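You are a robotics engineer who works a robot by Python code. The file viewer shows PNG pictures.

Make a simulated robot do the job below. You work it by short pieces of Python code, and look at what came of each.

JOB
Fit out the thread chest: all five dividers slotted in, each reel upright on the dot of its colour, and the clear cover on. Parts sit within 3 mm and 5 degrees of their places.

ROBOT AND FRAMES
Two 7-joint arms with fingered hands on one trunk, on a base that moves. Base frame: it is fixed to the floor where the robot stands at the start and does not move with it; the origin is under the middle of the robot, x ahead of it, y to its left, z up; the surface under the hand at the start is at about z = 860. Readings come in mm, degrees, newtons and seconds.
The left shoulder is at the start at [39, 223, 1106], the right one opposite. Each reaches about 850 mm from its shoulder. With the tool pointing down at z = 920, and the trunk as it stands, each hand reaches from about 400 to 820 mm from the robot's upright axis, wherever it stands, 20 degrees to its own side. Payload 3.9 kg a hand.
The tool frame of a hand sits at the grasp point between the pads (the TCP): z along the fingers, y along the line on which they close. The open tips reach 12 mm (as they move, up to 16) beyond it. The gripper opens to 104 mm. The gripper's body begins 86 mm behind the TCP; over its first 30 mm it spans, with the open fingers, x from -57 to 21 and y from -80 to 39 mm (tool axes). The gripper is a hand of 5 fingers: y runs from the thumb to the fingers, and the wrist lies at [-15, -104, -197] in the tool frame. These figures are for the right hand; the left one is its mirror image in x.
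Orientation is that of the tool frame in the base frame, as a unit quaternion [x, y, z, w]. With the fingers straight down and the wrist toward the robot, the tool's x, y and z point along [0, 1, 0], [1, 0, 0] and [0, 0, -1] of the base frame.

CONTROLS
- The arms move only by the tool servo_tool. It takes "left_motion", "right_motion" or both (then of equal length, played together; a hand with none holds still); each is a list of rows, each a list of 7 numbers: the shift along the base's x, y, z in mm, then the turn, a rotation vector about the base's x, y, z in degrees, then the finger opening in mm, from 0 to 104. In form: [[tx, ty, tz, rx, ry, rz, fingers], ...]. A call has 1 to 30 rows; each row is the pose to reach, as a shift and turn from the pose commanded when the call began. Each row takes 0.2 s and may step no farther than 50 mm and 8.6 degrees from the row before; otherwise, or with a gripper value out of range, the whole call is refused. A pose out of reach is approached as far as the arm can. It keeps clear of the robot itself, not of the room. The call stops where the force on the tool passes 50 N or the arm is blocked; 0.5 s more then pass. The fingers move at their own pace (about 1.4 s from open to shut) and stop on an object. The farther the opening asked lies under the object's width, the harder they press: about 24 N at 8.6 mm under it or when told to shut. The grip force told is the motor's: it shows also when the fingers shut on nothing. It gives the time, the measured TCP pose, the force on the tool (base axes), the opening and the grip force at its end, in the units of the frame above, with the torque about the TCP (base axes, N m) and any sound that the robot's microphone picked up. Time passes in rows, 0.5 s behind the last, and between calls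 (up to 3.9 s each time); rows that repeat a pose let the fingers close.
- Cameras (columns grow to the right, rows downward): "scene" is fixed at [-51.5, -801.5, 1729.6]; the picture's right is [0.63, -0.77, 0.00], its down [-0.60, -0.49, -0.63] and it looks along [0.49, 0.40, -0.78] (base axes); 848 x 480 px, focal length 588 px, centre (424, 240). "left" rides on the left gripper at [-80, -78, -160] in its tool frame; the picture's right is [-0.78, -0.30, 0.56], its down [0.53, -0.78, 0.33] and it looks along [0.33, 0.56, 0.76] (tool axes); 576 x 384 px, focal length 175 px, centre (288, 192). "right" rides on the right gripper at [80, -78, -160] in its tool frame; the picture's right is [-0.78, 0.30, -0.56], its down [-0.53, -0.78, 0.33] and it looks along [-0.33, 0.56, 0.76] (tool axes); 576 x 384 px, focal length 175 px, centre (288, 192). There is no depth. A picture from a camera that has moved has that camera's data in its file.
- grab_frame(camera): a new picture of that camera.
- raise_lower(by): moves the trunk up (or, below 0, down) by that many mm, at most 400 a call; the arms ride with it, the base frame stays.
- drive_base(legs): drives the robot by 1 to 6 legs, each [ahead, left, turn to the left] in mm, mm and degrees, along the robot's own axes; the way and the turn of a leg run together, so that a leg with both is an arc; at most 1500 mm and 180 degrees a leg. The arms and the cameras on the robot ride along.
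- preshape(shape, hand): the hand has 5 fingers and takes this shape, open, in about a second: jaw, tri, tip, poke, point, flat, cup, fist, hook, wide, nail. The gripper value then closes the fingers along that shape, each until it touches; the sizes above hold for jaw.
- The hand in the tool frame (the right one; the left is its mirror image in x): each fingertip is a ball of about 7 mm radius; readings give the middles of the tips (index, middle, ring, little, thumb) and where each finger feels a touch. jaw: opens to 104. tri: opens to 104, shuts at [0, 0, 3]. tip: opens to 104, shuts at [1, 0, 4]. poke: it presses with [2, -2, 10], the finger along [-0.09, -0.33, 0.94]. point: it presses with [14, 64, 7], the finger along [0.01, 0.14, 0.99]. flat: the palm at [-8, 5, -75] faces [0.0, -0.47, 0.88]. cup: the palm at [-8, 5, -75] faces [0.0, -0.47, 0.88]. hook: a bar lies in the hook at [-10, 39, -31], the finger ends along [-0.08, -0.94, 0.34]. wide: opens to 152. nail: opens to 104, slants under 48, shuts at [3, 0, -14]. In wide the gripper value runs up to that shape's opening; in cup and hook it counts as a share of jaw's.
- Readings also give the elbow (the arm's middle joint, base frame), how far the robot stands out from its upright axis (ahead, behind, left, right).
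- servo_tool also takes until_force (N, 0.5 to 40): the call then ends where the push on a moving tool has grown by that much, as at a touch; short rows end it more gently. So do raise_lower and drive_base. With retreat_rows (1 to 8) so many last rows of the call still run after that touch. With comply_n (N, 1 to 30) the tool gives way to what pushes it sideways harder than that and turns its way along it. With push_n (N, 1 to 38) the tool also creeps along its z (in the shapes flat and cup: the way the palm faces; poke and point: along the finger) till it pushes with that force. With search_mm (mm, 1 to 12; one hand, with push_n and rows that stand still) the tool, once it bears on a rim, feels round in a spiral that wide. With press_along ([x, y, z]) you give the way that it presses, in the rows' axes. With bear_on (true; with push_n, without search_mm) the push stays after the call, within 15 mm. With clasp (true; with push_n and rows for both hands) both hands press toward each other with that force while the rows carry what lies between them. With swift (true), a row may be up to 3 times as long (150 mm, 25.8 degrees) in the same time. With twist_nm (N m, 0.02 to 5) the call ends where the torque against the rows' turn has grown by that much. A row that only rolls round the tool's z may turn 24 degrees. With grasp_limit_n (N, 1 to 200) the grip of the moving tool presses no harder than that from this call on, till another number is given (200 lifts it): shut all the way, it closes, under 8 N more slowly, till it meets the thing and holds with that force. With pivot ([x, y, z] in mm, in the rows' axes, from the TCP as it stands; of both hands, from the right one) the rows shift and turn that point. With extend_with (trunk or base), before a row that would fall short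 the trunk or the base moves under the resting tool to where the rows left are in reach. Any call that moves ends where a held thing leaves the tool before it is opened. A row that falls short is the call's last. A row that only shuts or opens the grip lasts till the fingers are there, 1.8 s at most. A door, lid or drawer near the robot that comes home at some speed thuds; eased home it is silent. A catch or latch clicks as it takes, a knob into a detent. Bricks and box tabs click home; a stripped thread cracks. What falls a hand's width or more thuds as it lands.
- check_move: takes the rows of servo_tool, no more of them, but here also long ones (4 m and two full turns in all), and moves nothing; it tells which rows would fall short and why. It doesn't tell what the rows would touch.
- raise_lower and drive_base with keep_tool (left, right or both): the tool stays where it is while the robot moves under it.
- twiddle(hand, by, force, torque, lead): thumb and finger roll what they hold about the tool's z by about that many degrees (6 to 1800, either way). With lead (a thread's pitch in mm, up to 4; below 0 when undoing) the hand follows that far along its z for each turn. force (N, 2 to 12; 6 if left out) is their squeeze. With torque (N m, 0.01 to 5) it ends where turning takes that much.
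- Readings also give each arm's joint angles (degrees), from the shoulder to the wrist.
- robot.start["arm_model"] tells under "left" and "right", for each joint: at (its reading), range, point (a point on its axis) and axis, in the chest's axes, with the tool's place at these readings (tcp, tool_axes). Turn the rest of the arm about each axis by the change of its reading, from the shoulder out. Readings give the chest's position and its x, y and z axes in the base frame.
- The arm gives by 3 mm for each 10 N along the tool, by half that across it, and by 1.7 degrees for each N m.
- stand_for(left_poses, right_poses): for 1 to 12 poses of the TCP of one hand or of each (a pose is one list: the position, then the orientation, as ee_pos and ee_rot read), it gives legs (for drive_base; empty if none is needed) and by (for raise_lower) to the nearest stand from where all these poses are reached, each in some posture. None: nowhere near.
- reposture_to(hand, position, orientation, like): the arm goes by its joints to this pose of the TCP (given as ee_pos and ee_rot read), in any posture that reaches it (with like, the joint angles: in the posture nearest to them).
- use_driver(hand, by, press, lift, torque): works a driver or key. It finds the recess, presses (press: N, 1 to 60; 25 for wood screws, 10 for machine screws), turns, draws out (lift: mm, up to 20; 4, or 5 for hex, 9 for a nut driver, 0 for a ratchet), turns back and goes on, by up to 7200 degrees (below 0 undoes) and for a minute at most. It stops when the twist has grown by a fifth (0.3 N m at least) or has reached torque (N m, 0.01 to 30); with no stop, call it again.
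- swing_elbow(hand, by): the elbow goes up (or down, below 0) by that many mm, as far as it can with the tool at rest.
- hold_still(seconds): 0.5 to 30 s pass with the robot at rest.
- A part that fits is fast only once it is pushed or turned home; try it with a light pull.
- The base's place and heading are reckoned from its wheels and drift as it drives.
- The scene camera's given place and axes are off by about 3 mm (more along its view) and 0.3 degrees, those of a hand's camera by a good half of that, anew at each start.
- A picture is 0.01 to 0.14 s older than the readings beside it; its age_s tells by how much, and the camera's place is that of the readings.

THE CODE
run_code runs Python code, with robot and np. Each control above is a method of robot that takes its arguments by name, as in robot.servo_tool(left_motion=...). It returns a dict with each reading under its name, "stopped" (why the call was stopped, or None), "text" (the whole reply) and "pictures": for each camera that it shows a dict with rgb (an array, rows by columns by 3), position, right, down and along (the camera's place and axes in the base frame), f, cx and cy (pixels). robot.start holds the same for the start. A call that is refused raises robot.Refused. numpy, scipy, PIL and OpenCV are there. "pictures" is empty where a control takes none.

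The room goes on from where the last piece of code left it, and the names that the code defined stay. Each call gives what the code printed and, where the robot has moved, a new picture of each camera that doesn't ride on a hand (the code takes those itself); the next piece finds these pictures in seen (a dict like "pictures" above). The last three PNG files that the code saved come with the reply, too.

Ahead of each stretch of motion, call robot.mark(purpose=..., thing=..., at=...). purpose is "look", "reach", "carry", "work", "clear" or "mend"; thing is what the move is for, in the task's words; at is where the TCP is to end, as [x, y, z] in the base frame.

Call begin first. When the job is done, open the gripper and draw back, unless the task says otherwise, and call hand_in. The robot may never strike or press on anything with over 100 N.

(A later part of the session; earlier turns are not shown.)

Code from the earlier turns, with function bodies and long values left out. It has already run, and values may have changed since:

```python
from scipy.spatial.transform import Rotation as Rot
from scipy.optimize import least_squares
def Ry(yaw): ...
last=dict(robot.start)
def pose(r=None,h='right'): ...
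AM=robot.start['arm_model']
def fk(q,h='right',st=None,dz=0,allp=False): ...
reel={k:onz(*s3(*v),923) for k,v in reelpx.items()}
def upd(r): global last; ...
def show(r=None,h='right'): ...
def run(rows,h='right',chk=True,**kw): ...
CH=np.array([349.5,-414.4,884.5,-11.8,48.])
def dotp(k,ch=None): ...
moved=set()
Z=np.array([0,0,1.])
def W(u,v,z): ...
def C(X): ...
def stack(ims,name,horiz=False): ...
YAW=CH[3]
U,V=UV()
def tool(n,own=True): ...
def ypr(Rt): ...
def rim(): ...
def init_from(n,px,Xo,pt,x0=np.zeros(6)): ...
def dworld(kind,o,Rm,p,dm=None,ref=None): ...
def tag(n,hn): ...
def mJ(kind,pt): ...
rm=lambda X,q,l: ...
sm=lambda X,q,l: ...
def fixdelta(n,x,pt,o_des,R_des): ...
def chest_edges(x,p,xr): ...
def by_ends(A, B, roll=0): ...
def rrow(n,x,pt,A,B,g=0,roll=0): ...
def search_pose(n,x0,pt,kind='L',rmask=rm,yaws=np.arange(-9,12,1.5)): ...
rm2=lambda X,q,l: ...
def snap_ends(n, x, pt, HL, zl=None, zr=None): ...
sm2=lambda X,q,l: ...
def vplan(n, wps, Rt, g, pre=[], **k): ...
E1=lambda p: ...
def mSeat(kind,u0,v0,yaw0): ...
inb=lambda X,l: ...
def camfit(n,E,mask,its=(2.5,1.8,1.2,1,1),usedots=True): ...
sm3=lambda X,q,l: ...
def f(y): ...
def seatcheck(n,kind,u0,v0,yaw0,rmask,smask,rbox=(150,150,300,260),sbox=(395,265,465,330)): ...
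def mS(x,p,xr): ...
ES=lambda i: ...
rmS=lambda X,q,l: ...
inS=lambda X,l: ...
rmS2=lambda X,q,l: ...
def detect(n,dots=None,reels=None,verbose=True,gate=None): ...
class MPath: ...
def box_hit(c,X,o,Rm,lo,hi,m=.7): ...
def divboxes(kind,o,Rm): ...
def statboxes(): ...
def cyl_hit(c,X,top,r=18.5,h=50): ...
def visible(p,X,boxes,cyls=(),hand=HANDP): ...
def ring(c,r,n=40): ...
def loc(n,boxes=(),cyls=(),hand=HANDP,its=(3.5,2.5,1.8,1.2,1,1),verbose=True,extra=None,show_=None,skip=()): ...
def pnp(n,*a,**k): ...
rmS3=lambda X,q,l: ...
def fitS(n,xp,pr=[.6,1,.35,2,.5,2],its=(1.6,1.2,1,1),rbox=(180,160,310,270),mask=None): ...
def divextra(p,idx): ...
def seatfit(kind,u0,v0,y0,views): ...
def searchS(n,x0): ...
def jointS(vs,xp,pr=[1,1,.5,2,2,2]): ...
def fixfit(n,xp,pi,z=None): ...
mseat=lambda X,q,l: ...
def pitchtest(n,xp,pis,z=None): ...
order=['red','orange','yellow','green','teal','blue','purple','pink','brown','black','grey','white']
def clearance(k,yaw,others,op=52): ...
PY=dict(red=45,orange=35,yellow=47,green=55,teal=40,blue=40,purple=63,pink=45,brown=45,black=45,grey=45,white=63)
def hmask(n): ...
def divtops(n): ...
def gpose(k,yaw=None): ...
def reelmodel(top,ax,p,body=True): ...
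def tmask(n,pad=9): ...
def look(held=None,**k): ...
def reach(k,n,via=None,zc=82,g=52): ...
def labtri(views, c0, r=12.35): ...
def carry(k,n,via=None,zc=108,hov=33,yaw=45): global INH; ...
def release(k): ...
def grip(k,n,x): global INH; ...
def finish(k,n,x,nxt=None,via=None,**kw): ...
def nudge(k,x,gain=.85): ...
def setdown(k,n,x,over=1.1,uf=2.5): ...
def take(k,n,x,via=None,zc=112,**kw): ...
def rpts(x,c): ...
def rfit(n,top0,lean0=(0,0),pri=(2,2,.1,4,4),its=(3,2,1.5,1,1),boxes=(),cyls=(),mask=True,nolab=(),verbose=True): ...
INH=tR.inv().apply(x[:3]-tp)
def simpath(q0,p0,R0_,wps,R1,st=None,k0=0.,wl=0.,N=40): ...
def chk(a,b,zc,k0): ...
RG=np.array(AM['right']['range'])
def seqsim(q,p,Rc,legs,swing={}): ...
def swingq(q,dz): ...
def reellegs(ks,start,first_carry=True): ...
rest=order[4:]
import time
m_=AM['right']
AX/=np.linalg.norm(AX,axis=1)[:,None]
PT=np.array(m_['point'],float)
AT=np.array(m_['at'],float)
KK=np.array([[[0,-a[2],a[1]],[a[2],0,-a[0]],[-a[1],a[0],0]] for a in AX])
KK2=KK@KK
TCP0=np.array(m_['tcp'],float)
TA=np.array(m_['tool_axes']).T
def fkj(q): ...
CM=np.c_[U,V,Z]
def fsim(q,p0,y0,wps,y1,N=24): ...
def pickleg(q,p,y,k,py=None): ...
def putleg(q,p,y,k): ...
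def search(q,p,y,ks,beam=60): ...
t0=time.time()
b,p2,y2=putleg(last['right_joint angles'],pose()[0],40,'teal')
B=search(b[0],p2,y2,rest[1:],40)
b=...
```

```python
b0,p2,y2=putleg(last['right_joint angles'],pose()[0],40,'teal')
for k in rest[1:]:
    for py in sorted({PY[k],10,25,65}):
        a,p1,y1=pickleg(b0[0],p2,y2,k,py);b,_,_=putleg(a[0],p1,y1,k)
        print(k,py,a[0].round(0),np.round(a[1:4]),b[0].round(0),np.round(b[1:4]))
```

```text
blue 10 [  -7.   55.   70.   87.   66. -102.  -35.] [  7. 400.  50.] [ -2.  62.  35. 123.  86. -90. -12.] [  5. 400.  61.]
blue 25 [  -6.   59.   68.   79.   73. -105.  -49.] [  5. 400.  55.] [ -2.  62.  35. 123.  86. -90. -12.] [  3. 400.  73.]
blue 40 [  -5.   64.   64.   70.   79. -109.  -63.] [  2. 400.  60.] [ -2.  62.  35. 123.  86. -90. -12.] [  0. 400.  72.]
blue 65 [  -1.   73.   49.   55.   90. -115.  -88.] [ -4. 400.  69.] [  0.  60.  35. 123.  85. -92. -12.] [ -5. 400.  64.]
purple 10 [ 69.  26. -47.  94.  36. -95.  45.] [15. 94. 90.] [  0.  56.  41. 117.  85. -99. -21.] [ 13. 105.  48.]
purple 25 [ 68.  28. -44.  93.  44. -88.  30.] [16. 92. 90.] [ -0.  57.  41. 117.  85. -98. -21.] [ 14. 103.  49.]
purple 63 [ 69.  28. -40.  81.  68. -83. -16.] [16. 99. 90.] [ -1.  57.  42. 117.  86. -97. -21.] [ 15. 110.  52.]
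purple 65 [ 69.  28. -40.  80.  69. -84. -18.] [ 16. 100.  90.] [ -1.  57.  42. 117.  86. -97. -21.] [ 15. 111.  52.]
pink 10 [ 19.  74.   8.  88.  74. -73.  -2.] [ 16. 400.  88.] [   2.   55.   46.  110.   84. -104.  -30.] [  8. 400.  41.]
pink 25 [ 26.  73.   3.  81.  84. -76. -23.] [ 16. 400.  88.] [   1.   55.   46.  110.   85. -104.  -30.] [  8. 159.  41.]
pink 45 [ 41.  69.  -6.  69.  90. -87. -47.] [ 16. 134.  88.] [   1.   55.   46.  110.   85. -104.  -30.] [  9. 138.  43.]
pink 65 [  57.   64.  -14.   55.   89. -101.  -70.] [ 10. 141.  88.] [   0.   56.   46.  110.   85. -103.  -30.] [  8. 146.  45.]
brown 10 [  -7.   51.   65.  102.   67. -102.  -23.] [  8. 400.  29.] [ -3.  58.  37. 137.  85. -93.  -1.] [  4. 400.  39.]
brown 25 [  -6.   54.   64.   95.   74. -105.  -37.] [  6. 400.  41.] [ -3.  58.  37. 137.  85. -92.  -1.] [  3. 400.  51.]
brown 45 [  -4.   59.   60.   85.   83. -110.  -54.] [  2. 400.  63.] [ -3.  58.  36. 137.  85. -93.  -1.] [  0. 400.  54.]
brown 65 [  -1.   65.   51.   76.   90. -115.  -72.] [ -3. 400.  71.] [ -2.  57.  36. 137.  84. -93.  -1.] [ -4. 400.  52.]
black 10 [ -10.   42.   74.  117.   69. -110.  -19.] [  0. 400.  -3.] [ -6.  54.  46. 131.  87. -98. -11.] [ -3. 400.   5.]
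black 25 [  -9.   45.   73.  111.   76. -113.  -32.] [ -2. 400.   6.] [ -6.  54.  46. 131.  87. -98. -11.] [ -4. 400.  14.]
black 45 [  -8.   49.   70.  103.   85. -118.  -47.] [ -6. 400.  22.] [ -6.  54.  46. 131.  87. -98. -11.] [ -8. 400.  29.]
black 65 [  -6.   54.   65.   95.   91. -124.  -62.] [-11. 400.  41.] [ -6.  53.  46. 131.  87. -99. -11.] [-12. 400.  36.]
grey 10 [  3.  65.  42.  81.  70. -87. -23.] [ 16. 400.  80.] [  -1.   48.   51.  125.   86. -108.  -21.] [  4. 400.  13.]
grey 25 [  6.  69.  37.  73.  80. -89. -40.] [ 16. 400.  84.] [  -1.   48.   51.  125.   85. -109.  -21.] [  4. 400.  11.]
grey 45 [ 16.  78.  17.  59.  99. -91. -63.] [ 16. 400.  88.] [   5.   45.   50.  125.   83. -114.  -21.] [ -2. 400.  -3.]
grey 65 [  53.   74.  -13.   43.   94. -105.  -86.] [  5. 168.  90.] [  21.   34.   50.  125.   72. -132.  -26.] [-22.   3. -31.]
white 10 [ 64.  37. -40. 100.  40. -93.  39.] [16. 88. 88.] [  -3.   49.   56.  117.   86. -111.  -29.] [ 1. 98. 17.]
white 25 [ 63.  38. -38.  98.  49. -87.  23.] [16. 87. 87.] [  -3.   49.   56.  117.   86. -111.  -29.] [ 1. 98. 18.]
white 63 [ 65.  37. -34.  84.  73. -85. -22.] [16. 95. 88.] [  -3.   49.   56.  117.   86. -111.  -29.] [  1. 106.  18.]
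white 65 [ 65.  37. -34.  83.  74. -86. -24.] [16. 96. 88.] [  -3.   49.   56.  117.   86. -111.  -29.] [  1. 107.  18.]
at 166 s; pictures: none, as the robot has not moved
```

```python
def ikq(p,yaw,q0):
    q=np.array(q0,float);Rr=Ry(YAW+yaw).as_matrix()
    for it in range(60):
        a,b,J,Pj=fkj(q);e=np.r_[p-a,np.degrees(Rot.from_matrix(Rr@b.T).as_rotvec())];dq=J.T@np.linalg.solve(J@J.T+1e-4*np.eye(6),e)
        q=q+dq*min(1,8/np.abs(dq).max())
    return q
qa=fsim(b0[0],p2,45,[W(0,72,125)],45)[0];print(qa.round(0))
for k,like in [('blue',[52,110,-65,66,143,-68,-78]),('brown',[55,115,-68,86,144,-61,-75]),('grey',[34,98,-35,60,132,-70,-69]),('pink',[0,104,-5,69,135,-60,-60])]:
    c1=C(reel[k]);qb=ikq(W(c1[0],c1[1],110),PY[k],like);print(k,qb.round(0),C(fkj(qb)[3][3]).round(0))
    for t in np.linspace(0,1,9):
        a,b,J,P=fkj(qa+(qb-qa)*t);print('   ',C(a).round(0),ypr(Rot.from_matrix(b)),C(P[3]).round(0))
    a=fsim(qb,W(c1[0],c1[1],110),PY[k],[reel[k]-[0,0,4]],PY[k]);b,p3,y3=putleg(a[0],reel[k]-[0,0,4],PY[k],k)
    B=search(b[0],p3,y3,[j for j in rest[1:] if j!=k],40)
    for t in B[:4]:print('  ',round(t[0],1),t[1],t[2].round(0))
```

```text
[ 20.  76.  18. 125.  95. -88.   3.]
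blue [ 52. 114. -57.  67. 144. -77. -74.] [-356. -193.  308.]
    [ -0.  74. 127.] [45.06, -0.3, -0.02] [-243. -182.  152.]
    [  7.  56. 116.] [50.66, -4.87, -2.08] [-243. -187.  177.]
    [ 15.  31. 107.] [54.51, -8.47, -3.03] [-249. -191.  202.]
    [ 21.  -2. 100.] [56.42, -10.89, -2.84] [-258. -194.  225.]
    [ 24. -43.  96.] [56.32, -11.9, -1.74] [-271. -196.  247.]
    [ 23. -92.  95.] [54.3, -11.25, -0.18] [-287. -197.  266.]
    [  16. -149.   97.] [50.66, -8.86, 1.14] [-307. -197.  283.]
    [  -2. -213.  102.] [45.76, -4.93, 1.44] [-330. -196.  297.]
    [ -32. -281.  110.] [40.0, -0.0, 0.0] [-356. -193.  308.]
brown [ 53. 117. -56.  83. 143. -71. -69.] [-370. -189.  318.]
    [ -0.  74. 127.] [45.06, -0.3, -0.02] [-243. -182.  152.]
    [  3.  64. 118.] [51.43, -3.76, -2.54] [-244. -187.  179.]
    [  7.  46. 111.] [55.95, -6.54, -4.02] [-250. -192.  206.]
    [ 10.  21. 106.] [58.55, -8.53, -4.4] [-261. -195.  231.]
    [ 12. -11. 102.] [59.16, -9.51, -3.78] [-275. -196.  254.]
    [ 12. -51. 101.] [57.87, -9.22, -2.49] [-294. -197.  275.]
    [  8. -98. 103.] [54.87, -7.48, -1.01] [-316. -196.  293.]
    [  -3. -152.  106.] [50.48, -4.32, 0.04] [-342. -193.  307.]
    [ -23. -211.  110.] [45.0, 0.0, 0.0] [-370. -189.  318.]
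grey [ 44.  83.  -7.  56. 101. -96. -60.] [-238. -187.  200.]
    [ -0.  74. 127.] [45.06, -0.3, -0.02] [-243. -182.  152.]
    [ 26.  41. 131.] [45.28, -0.78, -0.67] [-240. -183.  158.]
    [ 49.   5. 133.] [45.48, -1.2, -1.12] [-238. -183.  164.]
    [ 66. -33. 133.] [45.65, -1.52, -1.36] [-236. -184.  170.]
    [ 79. -72. 131.] [45.75, -1.69, -1.4] [-235. -184.  177.]
    [  87. -113.  127.] [45.77, -1.65, -1.25] [-235. -185.  183.]
    [  89. -154.  123.] [45.66, -1.38, -0.94] [-235. -186.  189.]
    [  86. -194.  117.] [45.41, -0.84, -0.5] [-236. -186.  194.]
    [  77. -233.  110.] [45.0, 0.0, 0.0] [-238. -187.  200.]
pink [-18. 111.  11.  66. 145. -64. -60.] [-216. -161.  323.]
    [ -0.  74. 127.] [45.06, -0.3, -0.02] [-243. -182.  152.]
    [  9.  54. 116.] [47.73, -5.13, 0.59] [-251. -189.  173.]
    [ 20.  33. 107.] [49.48, -8.6, 1.73] [-256. -193.  196.]
    [ 34.  11. 100.] [50.21, -10.6, 3.07] [-257. -194.  219.]
    [ 51. -14.  96.] [49.98, -11.1, 4.25] [-255. -192.  242.]
    [ 71. -40.  94.] [49.02, -10.13, 4.87] [-250. -188.  265.]
    [ 94. -68.  96.] [47.64, -7.83, 4.53] [-242. -182.  286.]
    [119. -98. 101.] [46.19, -4.38, 2.96] [-230. -173.  306.]
    [ 146. -128.  110.] [45.0, 0.0, -0.0] [-216. -161.  323.]
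at 166 s; pictures: none, as the robot has not moved
```

```python
c1=C(reel['blue']);qb=ikq(W(c1[0],c1[1],110),PY['blue'],[52,110,-65,66,143,-68,-78])
def trial(q,p,y,od,pys={}):
    for k in od:
        a,p1,y1=pickleg(q,p,y,k,pys.get(k));b,p,y=putleg(a[0],p1,y1,k);q=b[0]
        print('%-7s'%k,a[0].round(0),np.round(a[1:4]),b[0].round(0),np.round(b[1:4]))
    print();return q,p,y
trial(qb,W(c1[0],c1[1],110),40,['blue','purple','pink','brown','black','grey','white'])
trial(qb,W(c1[0],c1[1],110),40,['blue','pink','brown','black','grey','purple','white'])
trial(qb,W(c1[0],c1[1],110),40,['blue','pink','brown','black','grey','white','purple'])
trial(qb,W(c1[0],c1[1],110),40,['blue','pink','brown','black','grey','purple','white'],dict(purple=30,white=45))
trial(qb,W(c1[0],c1[1],110),40,['blue','pink','brown','black','grey','purple','white'],dict(purple=85,white=85));
```

```text
blue    [ 56. 111. -71.  70. 147. -68. -81.] [ 17. 400. 290.] [ 29. 117. -37. 123. 124. -33. -29.] [ 18. 400. 295.]
purple  [-56. 149.  44.  81. 140. -32. -30.] [ -2. 342. 342.] [ 47. 113. -51. 117. 124. -43. -36.] [ -2. 352. 291.]
pink    [ 48.  77. -25.  69. 102. -78. -49.] [ 27. 400. 171.] [ 51. 114. -57. 110. 130. -48. -48.] [ 24. 178. 172.]
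brown   [ 60. 114. -70.  85. 141. -63. -74.] [ 23. 400. 291.] [ 31. 121. -38. 137. 113. -27. -13.] [  7. 400. 295.]
black   [ 67. 125. -78. 102. 140. -58. -71.] [  8. 400. 305.] [ 43. 122. -50. 131. 123. -33. -30.] [ 13. 400. 309.]
grey    [ 43.  92. -37.  59. 126. -76. -69.] [ 13. 400. 227.] [ 52. 122. -59. 125. 129. -40. -42.] [ 19. 400. 218.]
white   [ 76.  46. -56.  84.  86. -72. -20.] [ 20. 148. 112.] [ 73. 119. -73. 117. 123. -53. -44.] [ 27. 157. 157.]

blue    [ 56. 111. -71.  70. 147. -68. -81.] [ 17. 400. 290.] [ 29. 117. -37. 123. 124. -33. -29.] [ 18. 400. 295.]
pink    [-28. 105.  18.  69. 141. -57. -62.] [ 21. 400. 262.] [ 45. 116. -54. 110. 135. -45. -51.] [ 24. 400. 231.]
brown   [ 55. 114. -68.  85. 145. -61. -76.] [ 19. 400. 303.] [ 23. 128. -35. 137. 124. -20. -22.] [  7. 400. 307.]
black   [ 63. 126. -77. 102. 143. -56. -73.] [  8. 400. 318.] [ 36. 125. -48. 131. 129. -29. -35.] [ 13. 400. 322.]
grey    [ 33.  93. -29.  59. 127. -75. -70.] [ 13. 400. 229.] [ 47. 124. -57. 125. 133. -37. -45.] [ 19. 400. 213.]
purple  [-56. 149.  44.  81. 139. -32. -30.] [ -2. 342. 342.] [ 47. 113. -52. 117. 124. -43. -36.] [ -2. 352. 288.]
white   [ 66.  39. -37.  84.  75. -83. -22.] [ 27. 102. 102.] [ 56. 123. -65. 117. 134. -45. -52.] [ 22. 113. 113.]

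blue    [ 56. 111. -71.  70. 147. -68. -81.] [ 17. 400. 290.] [ 29. 117. -37. 123. 124. -33. -29.] [ 18. 400. 295.]
pink    [-28. 105.  18.  69. 141. -57. -62.] [ 21. 400. 262.] [ 45. 116. -54. 110. 135. -45. -51.] [ 24. 400. 231.]
brown   [ 55. 114. -68.  85. 145. -61. -76.] [ 19. 400. 303.] [ 23. 128. -35. 137. 124. -20. -22.] [  7. 400. 307.]
black   [ 63. 126. -77. 102. 143. -56. -73.] [  8. 400. 318.] [ 36. 125. -48. 131. 129. -29. -35.] [ 13. 400. 322.]
grey    [ 33.  93. -29.  59. 127. -75. -70.] [ 13. 400. 229.] [ 47. 124. -57. 125. 133. -37. -45.] [ 19. 400. 213.]
white   [-53. 139.  41.  84. 142. -36. -39.] [  8. 337. 326.] [ 60. 122. -66. 117. 131. -47. -50.] [  7. 347. 250.]
purple  [ 70.  30. -43.  81.  70. -81. -15.] [ 24. 106. 106.] [ 45. 114. -50. 117. 125. -42. -37.] [ 25. 117. 117.]

blue    [ 56. 111. -71.  70. 147. -68. -81.] [ 17. 400. 290.] [ 29. 117. -37. 123. 124. -33. -29.] [ 18. 400. 295.]
pink    [-28. 105.  18.  69. 141. -57. -62.] [ 21. 400. 262.] [ 45. 116. -54. 110. 135. -45. -51.] [ 24. 400. 231.]
brown   [ 55. 114. -68.  85. 145. -61. -76.] [ 19. 400. 303.] [ 23. 128. -35. 137. 124. -20. -22.] [  7. 400. 307.]
black   [ 63. 126. -77. 102. 143. -56. -73.] [  8. 400. 318.] [ 36. 125. -48. 131. 129. -29. -35.] [ 13. 400. 322.]
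grey    [ 33.  93. -29.  59. 127. -75. -70.] [ 13. 400. 229.] [ 47. 124. -57. 125. 133. -37. -45.] [ 19. 400. 213.]
purple  [-41. 169.  17.  93. 130. -10.  27.] [-22. 427. 358.] [ 43. 115. -49. 117. 127. -41. -39.] [-21. 434. 327.]
white   [-47. 141.  34.  92. 123. -25.  -3.] [  6. 352. 284.] [   1.   47.   56.  117.   84. -114.  -30.] [ -2. 367.   8.]

blue    [ 56. 111. -71.  70. 147. -68. -81.] [ 17. 400. 290.] [ 29. 117. -37. 123. 124. -33. -29.] [ 18. 400. 295.]
pink    [-28. 105.  18.  69. 141. -57. -62.] [ 21. 400. 262.] [ 45. 116. -54. 110. 135. -45. -51.] [ 24. 400. 231.]
brown   [ 55. 114. -68.  85. 145. -61. -76.] [ 19. 400. 303.] [ 23. 128. -35. 137. 124. -20. -22.] [  7. 400. 307.]
black   [ 63. 126. -77. 102. 143. -56. -73.] [  8. 400. 318.] [ 36. 125. -48. 131. 129. -29. -35.] [ 13. 400. 322.]
grey    [ 33.  93. -29.  59. 127. -75. -70.] [ 13. 400. 229.] [ 47. 124. -57. 125. 133. -37. -45.] [ 19. 400. 213.]
purple  [-63. 150.  52.  69. 151. -50. -61.] [ -3. 311. 308.] [ 49. 113. -53. 117. 123. -44. -36.] [ -4. 322. 253.]
white   [ 72.  36. -41.  71.  87. -89. -47.] [ 22. 120. 120.] [ 57. 122. -65. 117. 134. -46. -52.] [ 20. 131. 131.]
at 166 s; pictures: none, as the robot has not moved
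```

```python
c1=C(reel['purple'])
for like in ([95,33,-82,81,100,-62,-15],[105,33,-100,81,110,-52,-15]):
    qb=ikq(W(c1[0],c1[1],115),PY['purple'],like);print(qb.round(0),C(fkj(qb)[3][3]).round(0))
    for t in np.linspace(0,1,9):
        a,b,J,P=fkj(qa+(qb-qa)*t);print('   ',C(a).round(0),ypr(Rot.from_matrix(b)),C(P[3]).round(0))
    q,p,y=trial(qb,W(c1[0],c1[1],115),63,['purple','white','blue','pink','brown','black','grey'])
    q,p,y=trial(qb,W(c1[0],c1[1],115),63,['purple','blue','pink','brown','black','grey','white'])
```

```text
[101.  39. -81.  79.  99. -66. -11.] [-44.  -7. 247.]
    [ -0.  74. 127.] [45.06, -0.3, -0.02] [-243. -182.  152.]
    [ 25.  96. 118.] [46.51, -2.53, 6.73] [-221. -169.  133.]
    [ 50. 127. 110.] [48.69, -4.74, 11.73] [-193. -152.  121.]
    [ 75. 164. 104.] [51.52, -6.76, 14.64] [-162. -131.  118.]
    [ 96. 204. 101.] [54.76, -8.24, 15.38] [-130. -108.  125.]
    [116. 244. 100.] [58.07, -8.71, 14.03] [-100.  -83.  142.]
    [136. 278. 101.] [60.92, -7.69, 10.82] [-74. -57. 169.]
    [158. 304. 105.] [62.75, -4.82, 6.05] [-55. -32. 205.]
    [185. 316. 115.] [63.0, -0.0, -0.0] [-44.  -7. 247.]
purple  [ 94.  40. -84.  81.  95. -58. -12.] [ 49. 210. 210.] [ 99. 106. -88. 117. 107. -61. -26.] [ 27. 220. 215.]
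white   [ 94.  50. -86.  84. 101. -58. -21.] [ 27. 215. 215.] [105. 117. -91. 117. 110. -68. -36.] [ 27. 223. 198.]
blue    [107. 109. -93.  70. 118. -81. -68.] [ 27. 400. 198.] [100. 103. -88. 123. 101. -59. -15.] [ 21. 400. 204.]
pink    [ 97.  83. -88.  69. 118. -68. -52.] [ 21. 400. 216.] [104. 108. -91. 110. 110. -66. -35.] [ 34. 400. 207.]
brown   [107. 111. -93.  85. 118. -77. -61.] [ 31. 400. 200.] [100. 105. -88. 137.  95. -58.  -2.] [  7. 400. 201.]
black   [107. 123. -92. 102. 116. -77. -55.] [  8. 400. 187.] [ 99. 111. -87. 131. 102. -59. -15.] [ 13. 400. 189.]
grey    [ 98.  91. -89.  59. 123. -77. -68.] [ 13. 400. 213.] [103. 115. -90. 125. 107. -63. -26.] [ 19. 400. 204.]

purple  [ 94.  40. -84.  81.  95. -58. -12.] [ 49. 210. 210.] [ 99. 106. -88. 117. 107. -61. -26.] [ 27. 220. 215.]
blue    [103. 109. -91.  70. 120. -80. -69.] [ 27. 400. 208.] [ 96. 103. -85. 123. 101. -58. -15.] [ 21. 400. 209.]
pink    [ 93.  83. -85.  69. 117. -68. -52.] [ 21. 400. 218.] [100. 108. -89. 110. 111. -64. -36.] [ 34. 400. 213.]
brown   [103. 111. -91.  85. 119. -76. -62.] [ 32. 400. 207.] [ 96. 105. -84. 137.  95. -57.  -2.] [  7. 400. 208.]
black   [104. 123. -91. 102. 117. -75. -56.] [  8. 400. 197.] [ 95. 111. -84. 131. 103. -57. -15.] [ 13. 400. 198.]
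grey    [ 94.  91. -85.  59. 123. -77. -68.] [ 13. 400. 220.] [ 99. 115. -87. 125. 108. -62. -27.] [ 19. 400. 212.]
white   [ 93.  50. -84.  84. 100. -59. -21.] [ 20. 211. 211.] [103. 117. -90. 117. 111. -67. -36.] [ 27. 220. 202.]

[112.  39. -99.  79. 110. -57. -14.] [-52.  -8. 290.]
    [ -0.  74. 127.] [45.06, -0.3, -0.02] [-243. -182.  152.]
    [ 23. 106. 117.] [48.04, -3.32, 7.77] [-218. -168.  133.]
    [ 45. 145. 109.] [51.48, -6.35, 13.38] [-188. -150.  124.]
    [ 65. 190. 105.] [55.23, -9.1, 16.44] [-155. -128.  125.]
    [ 83. 235. 102.] [58.99, -11.05, 16.95] [-122. -105.  138.]
    [100. 276. 100.] [62.27, -11.56, 15.17] [-92. -80. 163.]
    [120. 306.  99.] [64.45, -10.08, 11.5] [-69. -55. 197.]
    [148. 321. 102.] [64.86, -6.23, 6.34] [-55. -31. 241.]
    [185. 316. 115.] [63.0, -0.0, -0.0] [-52.  -8. 290.]
purple  [ 105.   40. -102.   81.  106.  -48.  -14.] [ 45. 256. 256.] [ 122.  107. -106.  117.  102.  -68.  -24.] [ 27. 258. 179.]
white   [ 108.   50. -106.   84.  113.  -49.  -24.] [ 27. 251. 180.] [ 130.  119. -105.  117.  103.  -80.  -32.] [ 26. 264. 136.]
blue    [ 131.  110. -103.   70.  106.  -90.  -65.] [ 20. 400. 139.] [ 125.  104. -109.  123.   98.  -65.  -14.] [ 15. 400. 164.]
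pink    [ 118.   82. -113.   69.  122.  -65.  -54.] [ 21. 400. 186.] [ 130.  110. -109.  110.  103.  -75.  -32.] [ 31. 400. 160.]
brown   [ 132.  112. -106.   85.  107.  -87.  -57.] [ 22. 400. 151.] [ 126.  106. -109.  137.   92.  -66.   -1.] [  7. 400. 154.]
black   [ 131.  124. -100.  102.  105.  -90.  -50.] [  8. 400. 120.] [ 125.  112. -106.  131.   97.  -69.  -13.] [ 13. 400. 124.]
grey    [ 122.   91. -112.   59.  122.  -78.  -68.] [ 13. 400. 165.] [ 129.  117. -106.  125.  100.  -75.  -23.] [ 19. 400. 143.]

purple  [ 105.   40. -102.   81.  106.  -48.  -14.] [ 45. 256. 256.] [ 122.  107. -106.  117.  102.  -68.  -24.] [ 27. 258. 179.]
blue    [ 126.  110. -101.   70.  109.  -88.  -65.] [ 21. 400. 166.] [ 119.  103. -105.  123.   98.  -63.  -14.] [ 16. 400. 172.]
pink    [ 113.   83. -108.   69.  121.  -66.  -54.] [ 21. 400. 193.] [ 125.  109. -106.  110.  105.  -72.  -33.] [ 33. 400. 171.]
brown   [ 127.  112. -103.   85.  109.  -85.  -58.] [ 24. 400. 161.] [ 120.  106. -105.  137.   93.  -64.   -1.] [  7. 400. 164.]
black   [126. 124. -98. 102. 107. -87. -51.] [  8. 400. 134.] [ 119.  112. -102.  131.   98.  -67.  -13.] [ 13. 400. 137.]
grey    [ 117.   91. -107.   59.  122.  -78.  -68.] [ 13. 400. 175.] [ 124.  116. -103.  125.  102.  -73.  -24.] [ 19. 400. 156.]
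white   [ 108.   50. -106.   84.  113.  -49.  -24.] [ 20. 251. 158.] [ 130.  119. -105.  117.  103.  -79.  -32.] [ 26. 264. 137.]
at 166 s; pictures: none, as the robot has not moved
```

```python
for dz in (55,70,85):
    qs=swingq(last['right_joint angles'],dz);print(dz,qs.round(0),C(fkj(qs)[3][3]).round(0))
    b,p2,y2=putleg(qs,pose()[0],40,'teal');print('teal',b[0].round(0),np.round(b[1:4]))
    trial(b[0],p2,y2,['blue','purple','pink','brown','black','grey','white'])
```

```text
55 [ 86.  69. -69.  47. 108. -74. -54.] [-151. -142.  204.]
teal [ 86.  97. -76. 128.  96. -56.  -2.] [ 16. 210. 210.]
blue    [ 93. 109. -86.  70. 124. -78. -70.] [ 16. 400. 224.] [ 86. 103. -76. 123. 103. -56. -15.] [ 21. 400. 226.]
purple  [ 88.  39. -75.  81.  89. -63. -11.] [ 21. 188. 188.] [ 87. 106. -78. 117. 109. -58. -26.] [ 27. 198. 198.]
pink    [ 85.  83. -74.  69. 115. -70. -51.] [ 27. 400. 213.] [ 91. 108. -82. 110. 114. -62. -36.] [ 33. 400. 215.]
brown   [ 94. 111. -86.  85. 123. -73. -63.] [ 35. 400. 224.] [ 86. 105. -75. 137.  97. -55.  -2.] [  7. 400. 225.]
black   [ 95. 123. -87. 103. 121. -71. -58.] [  8. 400. 221.] [ 85. 112. -76. 131. 105. -54. -16.] [ 13. 400. 223.]
grey    [ 85.  91. -76.  59. 123. -77. -68.] [ 13. 400. 221.] [ 89. 115. -81. 125. 111. -58. -28.] [ 19. 400. 222.]
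white   [ 88.  49. -74.  84.  95. -64. -20.] [ 20. 191. 191.] [ 93. 117. -83. 117. 115. -63. -38.] [ 27. 200. 200.]

70 [ 95.  70. -84.  47. 116. -71. -55.] [-153. -144.  219.]
teal [102.  97. -90. 128.  95. -58.  -2.] [ 16. 225. 217.]
blue    [108. 109. -93.  70. 117. -82. -67.] [ 16. 400. 200.] [101. 102. -89. 123. 101. -60. -14.] [ 21. 400. 202.]
purple  [ 96.  40. -88.  81.  97. -56. -12.] [ 21. 221. 215.] [104. 106. -91. 117. 106. -63. -25.] [ 27. 230. 209.]
pink    [ 99.  83. -91.  69. 118. -68. -52.] [ 27. 400. 209.] [107. 108. -93. 110. 109. -67. -34.] [ 34. 400. 202.]
brown   [110. 111. -94.  85. 116. -79. -60.] [ 30. 400. 194.] [103. 105. -90. 137.  95. -59.  -1.] [  7. 400. 196.]
black   [110. 123. -92. 103. 114. -79. -54.] [  8. 400. 179.] [102. 111. -89. 131. 102. -61. -14.] [ 13. 400. 181.]
grey    [100.  91. -91.  59. 122. -78. -68.] [ 13. 400. 208.] [106. 115. -91. 125. 106. -65. -25.] [ 19. 400. 197.]
white   [ 98.  50. -90.  84. 104. -57. -21.] [ 20. 226. 198.] [111. 117. -93. 117. 109. -71. -34.] [ 27. 235. 185.]

85 [ 104.   70. -100.   47.  124.  -68.  -57.] [-153. -144.  234.]
teal [ 118.   97. -104.  128.   94.  -60.   -2.] [ 16. 240. 206.]
blue    [ 124.  109. -100.   70.  110.  -87.  -65.] [ 16. 400. 169.] [ 117.  103. -102.  123.   99.  -63.  -13.] [ 16. 400. 177.]
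purple  [ 104.   39. -101.   81.  105.  -50.  -13.] [ 21. 250. 197.] [ 121.  107. -104.  117.  102.  -68.  -23.] [ 27. 257. 183.]
pink    [ 114.   82. -108.   69.  121.  -66.  -53.] [ 27. 400. 184.] [ 125.  109. -105.  110.  105.  -73.  -32.] [ 32. 400. 171.]
brown   [ 127.  112. -103.   85.  109.  -85.  -57.] [ 24. 400. 161.] [ 121.  105. -105.  137.   93.  -64.   -1.] [  7. 400. 164.]
black   [126. 124. -98. 103. 107. -88. -50.] [  8. 400. 133.] [ 120.  111. -102.  131.   99.  -67.  -13.] [ 13. 400. 137.]
grey    [ 117.   91. -107.   59.  121.  -78.  -67.] [ 13. 400. 175.] [ 124.  116. -103.  125.  102.  -73.  -23.] [ 19. 400. 157.]
white   [ 108.   49. -106.   84.  113.  -50.  -24.] [ 20. 252. 159.] [ 130.  118. -104.  117.  103.  -80.  -31.] [ 26. 257. 138.]
at 166 s; pictures: none, as the robot has not moved
```

```python
robot.mark(purpose='reach',thing='teal reel',at=pose()[0].round(1).tolist())
r=upd(robot.swing_elbow(hand='right',by=60));show(r);print(C(np.array(last['right_elbow'])))
n=look();x,im=rfit(n,reel['teal'],pri=(2,2,.1,.3,.3));im.save('a.png')
b,p2,y2=putleg(last['right_joint angles'],pose()[0],40,'teal');print('teal',b[0].round(0),np.round(b[1:4]))
trial(b[0],p2,y2,['blue','purple','pink','brown','black','grey','white']);
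```

```text
t=167.9 stop=None p=[ 527.  -600.5  918.9] yaw=28.15 tilt=(-0.39,0.24) F=[-0.6, 0.4, 0.3] T=[0.04, 0.0, 0.03] w=50.5 gf=0.1 q=[85.4, 69.0, -66.7, 47.0, 107.3, -74.5, -53.8]
[-152.3 -139.9  199.7]
R78 d [-1.36 -0.6   0.31 -0.17  0.09 -0.28] n 48 med 0.084 tool [ 209.81 -144.6    33.82] [40.01, -0.23, -0.16]
R78 top [ 210.36 -143.9    37.84] lean [-0.08  0.16] in tool [ 0.19  0.86 -4.03] bb 19 0.12 bot 19 -0.01 lab 36 0.00 side 24 -0.07 top 16 0.30 und 14 0.01
teal [ 85.  97. -74. 128.  96. -56.  -2.] [ 16. 205. 205.]
blue    [ 92. 109. -85.  70. 125. -78. -70.] [ 16. 400. 224.] [ 84. 103. -74. 123. 104. -56. -15.] [ 21. 400. 226.]
purple  [ 87.  39. -73.  81.  88. -64. -11.] [ 21. 181. 181.] [ 85. 107. -77. 117. 110. -58. -27.] [ 27. 191. 191.]
pink    [ 84.  83. -72.  69. 114. -70. -51.] [ 27. 400. 209.] [ 89. 109. -80. 110. 114. -62. -37.] [ 33. 400. 211.]
brown   [ 92. 111. -85.  85. 124. -73. -63.] [ 34. 400. 225.] [ 84. 106. -73. 137.  97. -54.  -2.] [  7. 400. 226.]
black   [ 94. 123. -86. 103. 122. -71. -58.] [  7. 400. 224.] [ 83. 112. -74. 131. 106. -54. -16.] [ 13. 400. 225.]
grey    [ 83.  91. -74.  60. 123. -78. -68.] [ 13. 400. 219.] [ 88. 115. -79. 125. 111. -57. -28.] [ 19. 400. 220.]
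white   [ 86.  49. -72.  84.  94. -65. -19.] [ 20. 184. 184.] [ 91. 117. -82. 117. 116. -62. -38.] [ 27. 193. 193.]
at 168 s; pictures: scene, a.png
```

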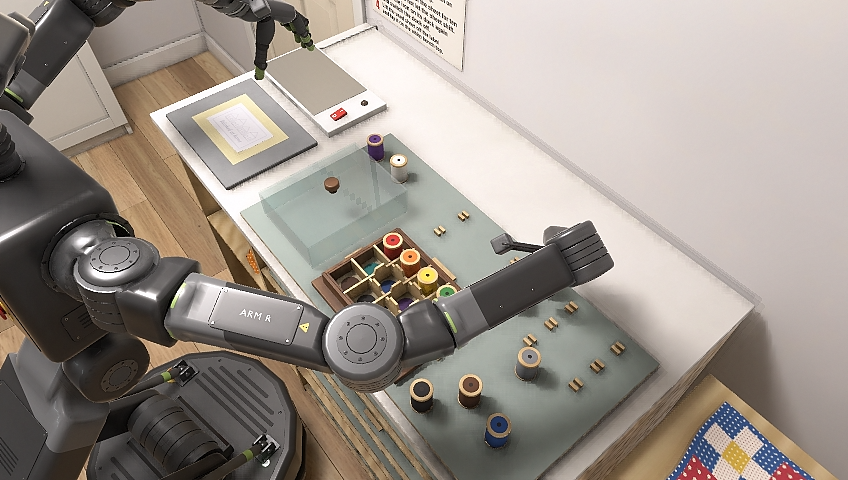

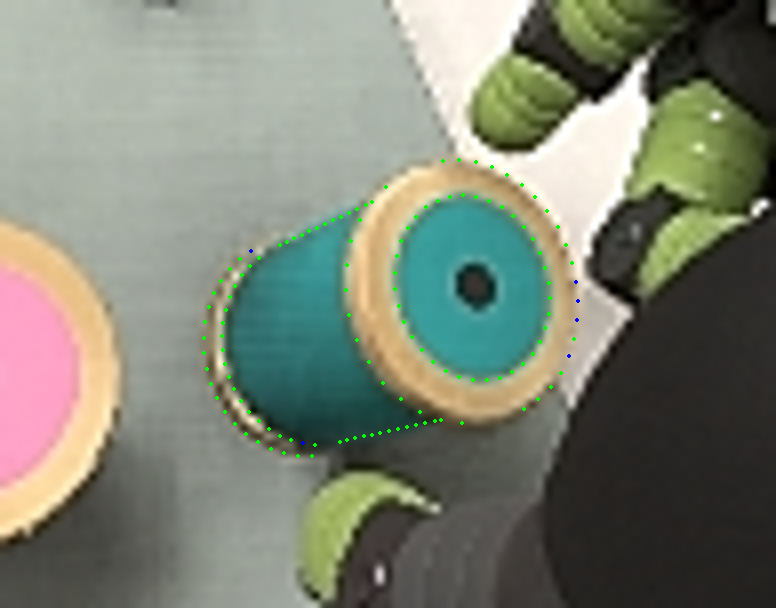

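```python
n,x=take('teal',n,x);print(C(np.array(last['right_elbow'])))
```

```text
correction [0.  1.1 0. ]
t=169.7 stop=None p=[ 528.8 -599.2  919.4] yaw=28.15 tilt=(-0.39,0.24) F=[0.4, 0.2, 1.0] T=[0.0, -0.01, 0.0] w=29.1 gf=6.7 q=[85.5, 68.7, -66.5, 46.5, 107.1, -74.6, -53.9]
   | right_mean force: [-0.03, -0.14, 0.1]
   | right_touch: [[-0.4, 16.4, 4.0], -, -, -, [1.2, -17.6, 2.9]]
   | right joints allow a turn about the tool's z of: [160.0, -10.0]
R79 d [-0.21 -0.7   1.57 -0.07  0.06 -0.03] n 32 med 0.1 tool [ 210.74 -143.87   32.65] [39.97, -0.35, 0.06]
R79 top [ 209.28 -143.47   37.76] lean [ 0.11 -0.09] in tool [ 1.27 -0.88 -5.1 ] bb 20 0.10 bot 20 -0.05 lab 36 0.11 side 12 0.10 top 20 0.49 und 10 0.16
15 rows
t=173.2 stop=None p=[ 366.5 -344.7  973. ] yaw=33.03 tilt=(0.16,0.30) F=[0.7, -0.1, -0.4] T=[0.03, 0.03, 0.0] w=29.3 gf=7.0 q=[87.1, 96.3, -66.8, 126.6, 100.7, -63.6, -1.8]
   | right_touch: [[-0.5, 16.9, 4.2], -, -, -, [0.8, -18.9, 3.9]]
   | right joints allow a turn about the tool's z of: [160.0, -180.0]
R80 d [ 0.51  1.2   0.23 -0.07 -0.02  0.  ] n 417 med 0.103 tool [ 1.06 71.64 88.34] [44.93, 0.01, 0.49]
R80 top [-0.27 71.69 93.38] lean [ 1.22 -1.72] in tool [ 1.   -0.87 -5.03] bb 20 -0.18 bot 15 0.13 lab 36 0.00 side 12 -0.20 top 19 0.29 und 10 0.10
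[-294.  -199.   223.2]
at 173 s; pictures: scene, a.png
```

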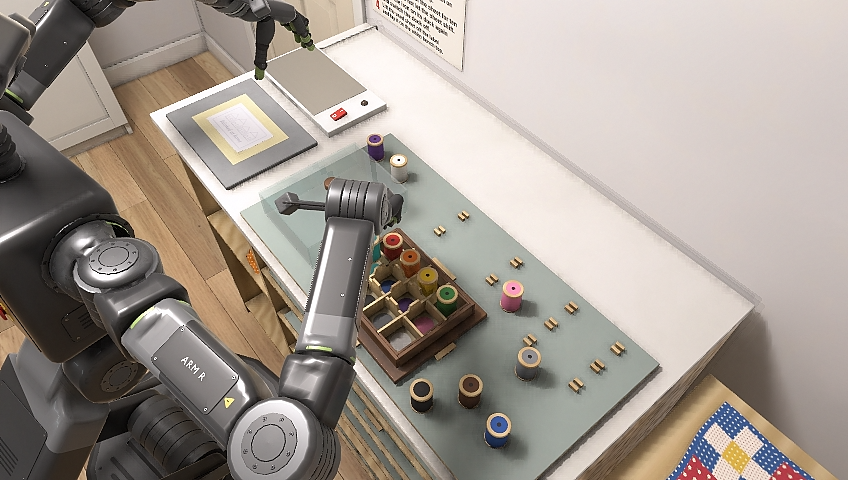

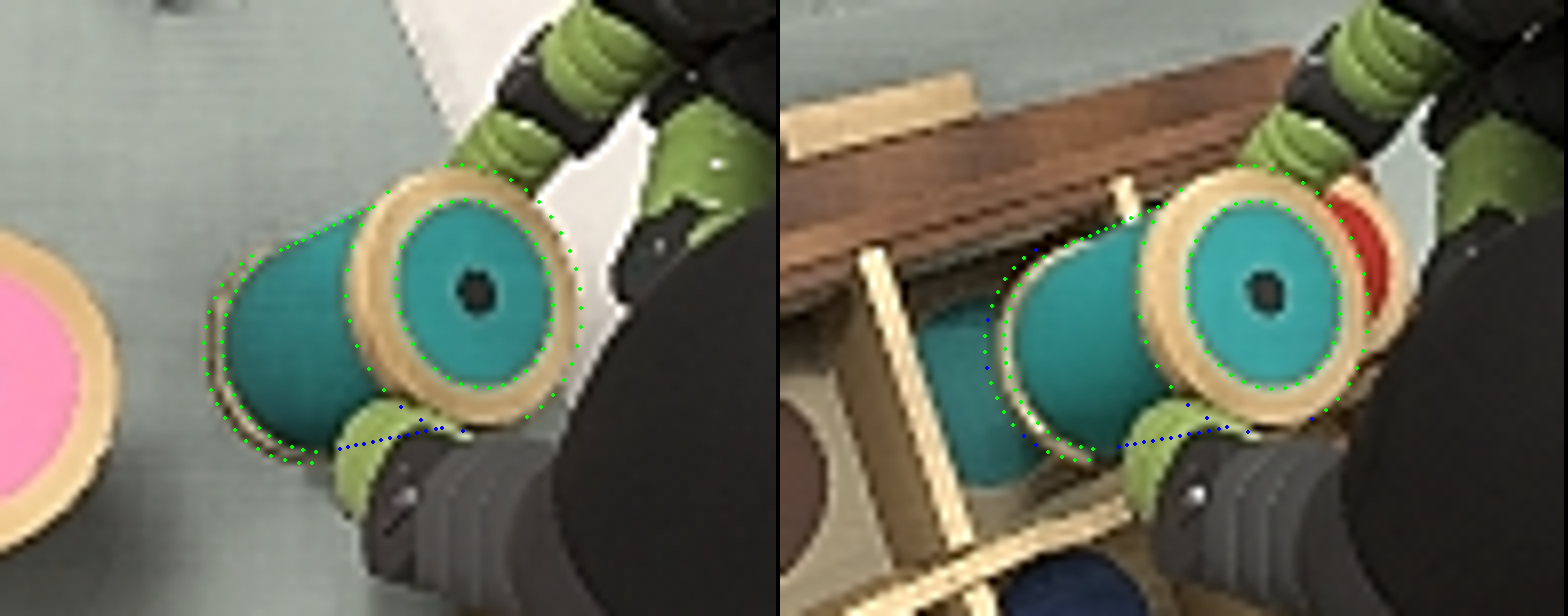

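```python
x,im=rfit(n,x[:3],(0.1,.2),pri=(2,2,.1,.3,.3),its=(1.5,1,1,.8,.8))
n,x=finish('teal',n,x,'blue');print(C(np.array(last['right_elbow'])))
```

```text
R80 top [-0.11 71.77 93.28] lean [0.08 0.12] in tool [ 0.94 -0.71 -4.93] bb 20 0.09 bot 16 0.05 lab 36 0.09 side 11 0.20 top 20 0.36 und 10 0.13
t=174.6 stop=None p=[ 369.3 -343.8  933.1] yaw=33.03 tilt=(0.31,0.09) F=[-0.2, 1.3, 0.0] T=[0.01, 0.03, 0.04] w=29.3 gf=7.3 q=[82.8, 97.5, -70.9, 128.1, 96.2, -56.3, -2.3]
   | right_touch: [[0.4, 17.3, 3.9], -, -, -, [1.2, -18.6, 3.6]]
   | right joints allow a turn about the tool's z of: [150.0, -190.0]
R81 d [ 1.16 -0.45 -0.72  0.02 -0.03  0.04] n 362 med 0.104 tool [ 1.34 72.28 49.85] [44.92, 0.25, 0.24]
R81 top [ 0.04 72.4  54.87] lean [0.11 0.11] in tool [ 1.01 -0.8  -5.02] bb 7 0.31 bot 6 0.31 lab 36 0.10 side 12 0.24 top 19 0.30 und 10 0.10
shift [-0.1 -0.3] 5.468439018397476
t=176.4 stop=stopped in row 5 (right hand): the force on the tool changed by as much as was asked; the commanded pose now lies on the row's line, as far along as the tool got p=[ 368.4 -345.1  930.9] yaw=33.03 tilt=(0.31,0.09) F=[-0.2, -0.2, 1.3] T=[-0.02, -0.03, -0.03] w=29.3 gf=6.9 q=[82.2, 97.6, -71.4, 128.1, 95.8, -55.5, -2.6]
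   | right_touch: [[-0.5, 17.2, 4.2], -, -, -, [0.8, -18.0, 2.8]]
   | right joints allow a turn about the tool's z of: [150.0, -190.0]
   | stopped in row 5 (right hand): the force on the tool changed by as much as was asked; the commanded pose now lies on the row's line, as far along as the tool got
R82 d [ 0.08  0.43 -0.96 -0.11 -0.14  0.08] n 361 med 0.113 tool [ 1.85 71.73 45.42] [44.9, 0.24, 0.25]
R82 top [ 1.45 71.84 49.42] lean [ 1.31 -1.23] in tool [ 0.36 -0.18 -4.01] bb 5 -0.34 bot 3 0.95 lab 36 0.00 side 12 0.06 top 19 0.01 und 10 -0.03
t=178.2 stop=None p=[ 368.5 -345.2  930.5] yaw=33.03 tilt=(0.31,0.09) F=[0.4, -0.5, 0.4] T=[0.0, -0.02, 0.0] w=44.3 gf=0.0 q=[82.2, 97.6, -71.4, 128.1, 95.7, -55.4, -2.6]
   | right_mean force: [0.13, 0.09, 0.44]
   | right joints allow a turn about the tool's z of: [150.0, -190.0]
R83 d [ 0.14  0.6  -0.95 -0.09 -0.16  0.07] n 347 med 0.108 tool [ 1.94 71.63 44.97] [44.92, 0.23, 0.26]
R83 top [ 1.45 71.84 49.4 ] lean [ 0.31 -0.11] in tool [ 0.5  -0.17 -4.43] bb 6 0.06 bot 3 0.09 lab 36 -0.00 side 24 0.41 top 20 0.10 und 13 0.01
teal off dot [ 1.4 -0.2]
15 rows
t=181.6 stop=None p=[ 261.7 -680.8  918.5] yaw=28.41 tilt=(-0.10,0.06) F=[0.0, 0.9, -0.9] T=[-0.01, 0.0, -0.02] w=50.0 gf=0.2 q=[87.6, 109.5, -82.7, 71.2, 127.4, -76.3, -70.8]
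   | right joints allow a turn about the tool's z of: [170.0, -50.0]
R84 d [ 0.38 -1.33  0.37 -0.13  0.06 -0.07] n 297 med 0.1 tool [ -33.02 -279.49   33.51] [40.24, 0.04, -0.18]
R84 top [ -32.67 -280.83   37.83] lean [-0.11  0.09] in tool [-1.26 -0.61 -4.32] bb 19 0.08 bot 20 -0.01 lab 36 0.01 side 24 0.09 top 14 0.35 und 13 -0.00
[-366.  -201.7  229.8]
at 182 s; pictures: scene, a.png
```

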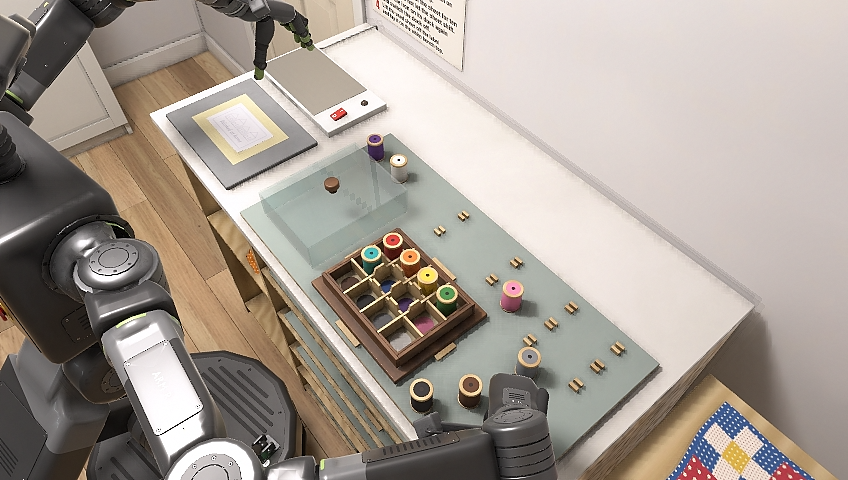

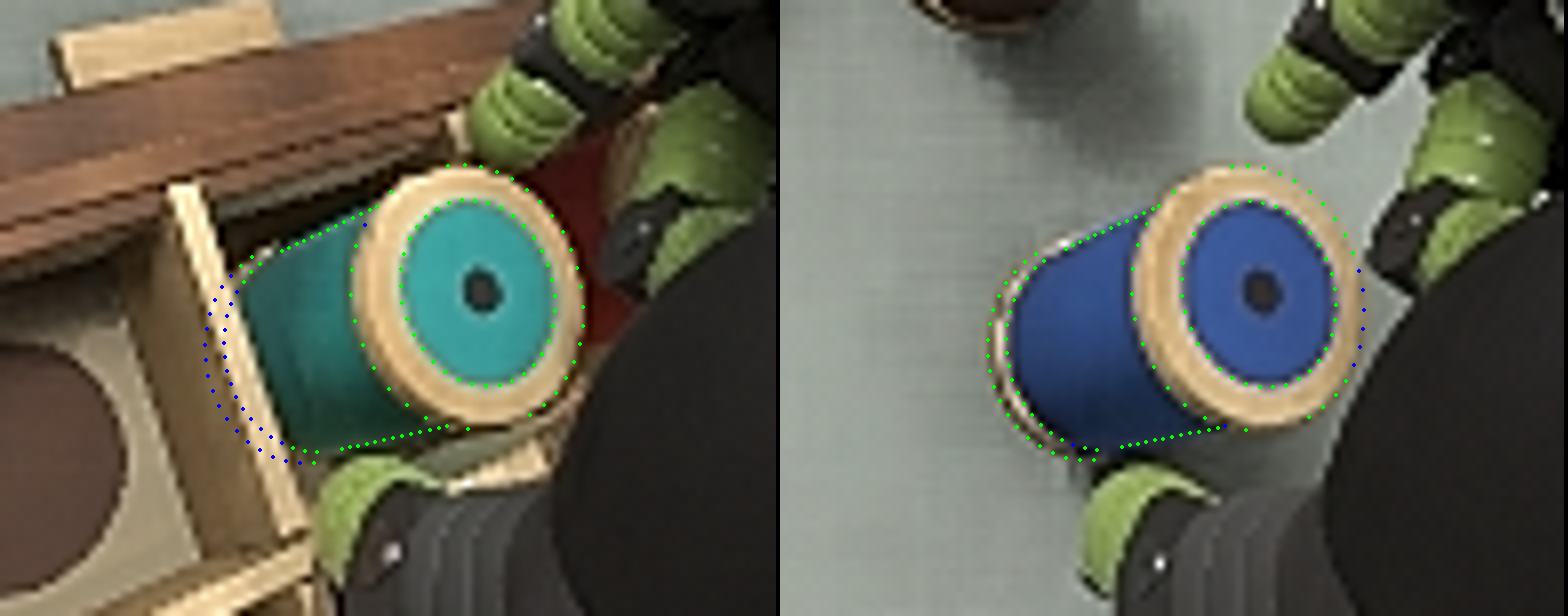

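```python
def carry(k,n,via=None,zc=108,hov=33,yaw=45,lean=(0,0)):
    global INH
    moved.add(k);tp,tR=tool(n);c0=C(tp);Rt=Ry(YAW+yaw)
    T=dotp(k)+[0,0,50+hov]-Rt.apply(INH);c1=C(T)
    wps=[W(c0[0],c0[1],zc)]+[W(*v) for v in (via or [])]+[W(c1[0],c1[1],zc+2),T]
    s=fsim(last['right_joint angles'],tp,ypr(tR)[0],wps,yaw);assert s[1]>4 and s[2]>150,s
    robot.mark(purpose='carry',thing=k+' reel',at=(T-[0,0,hov+.6]).round(1).tolist())
    rows=vplan(n,wps,Rt,0,vmax=36,blend=28,rspan=(.12,.85));print(len(rows),'rows')
    run(rows);n=look(held=INH);tp,tR=tool(n)
    x,im=rfit(n,tp+tR.apply(INH),lean,pri=(2,2,.1,.7,.7),its=(2,1.5,1,.9,.8));return n,x,im
def take(k,n,x,via=None,zc=112,**kw):
    n,x,im,ok=grip(k,n,x);ims=[im]
    if ok:
        n,x,im=carry(k,n,via,zc=zc,hov=43,lean=x[3:],**kw);ims.append(im)
    else: print('CHECK grip')
    stack(ims,'a.png',True);return n,x
def reach(k,n,via=None,zc=82,g=52):
    P_,Rt=gpose(k);tp,tR=tool(n);c0=C(tp);c1=C(P_)
    wps=[W(c0[0],c0[1],zc)]+[W(*v) for v in (via or [])]+[W(c1[0],c1[1],zc-4),P_]
    s=fsim(last['right_joint angles'],tp,ypr(tR)[0],wps,PY[k]);assert s[1]>4 and s[2]>150,s
    robot.mark(purpose='reach',thing=k+' reel',at=P_.round(1).tolist())
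    rows=vplan(n,wps,Rt,g,vmax=40,blend=22,rspan=(.1,.85),gspan=(.15,.6));print(len(rows),'rows')
    run(rows);n=look()
    x,im=rfit(n,reel[k],pri=(2,2,.1,.3,.3));return n,x,im
n,x=take('blue',n,x)
```

```text
correction [-1.3  0.   0. ]
t=183.4 stop=None p=[ 262.5 -682.2  920. ] yaw=28.31 tilt=(-0.10,0.06) F=[-0.1, 0.8, 0.5] T=[0.0, 0.02, 0.01] w=32.9 gf=6.7 q=[87.6, 109.3, -82.4, 70.7, 127.3, -76.5, -70.9]
   | right_mean force: [0.28, -0.2, 0.08]
   | right_touch: [[0.2, 16.2, 4.1], -, -, -, [-0.4, -18.3, 1.9]]
   | right joints allow a turn about the tool's z of: [170.0, -50.0]
R85 d [ 0.05 -1.02 -0.48 -0.08  0.05 -0.05] n 299 med 0.1 tool [ -31.71 -280.64   34.18] [40.25, 0.05, -0.16]
R85 top [ -32.66 -281.13   37.83] lean [-0.18 -0.23] in tool [ 0.23 -1.05 -3.65] bb 20 0.00 bot 20 0.00 lab 36 -0.00 side 12 0.15 top 20 0.20 und 10 0.00
15 rows
t=187.0 stop=None p=[ 355.9 -393.8  974.6] yaw=32.77 tilt=(-0.05,0.16) F=[-1.4, 0.5, -0.6] T=[0.04, 0.0, 0.0] w=32.9 gf=7.2 q=[81.1, 102.6, -62.4, 122.0, 107.7, -62.8, -13.1]
   | right_touch: [[-0.2, 16.2, 3.6], -, -, -, [-0.2, -17.7, 1.8]]
   | right joints allow a turn about the tool's z of: [90.0, -170.0]
R86 d [ 0.24  1.21  0.06  0.03 -0.03  0.02] n 488 med 0.101 tool [-0.13 23.89 89.54] [44.67, -0.03, 0.29]
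R86 top [-0.81 23.27 93.14] lean [-0.02 -0.58] in tool [ 0.05 -0.92 -3.6 ] bb 19 -0.08 bot 17 0.40 lab 36 0.01 side 12 0.06 top 19 0.29 und 10 0.01
at 187 s; pictures: scene, a.png
```

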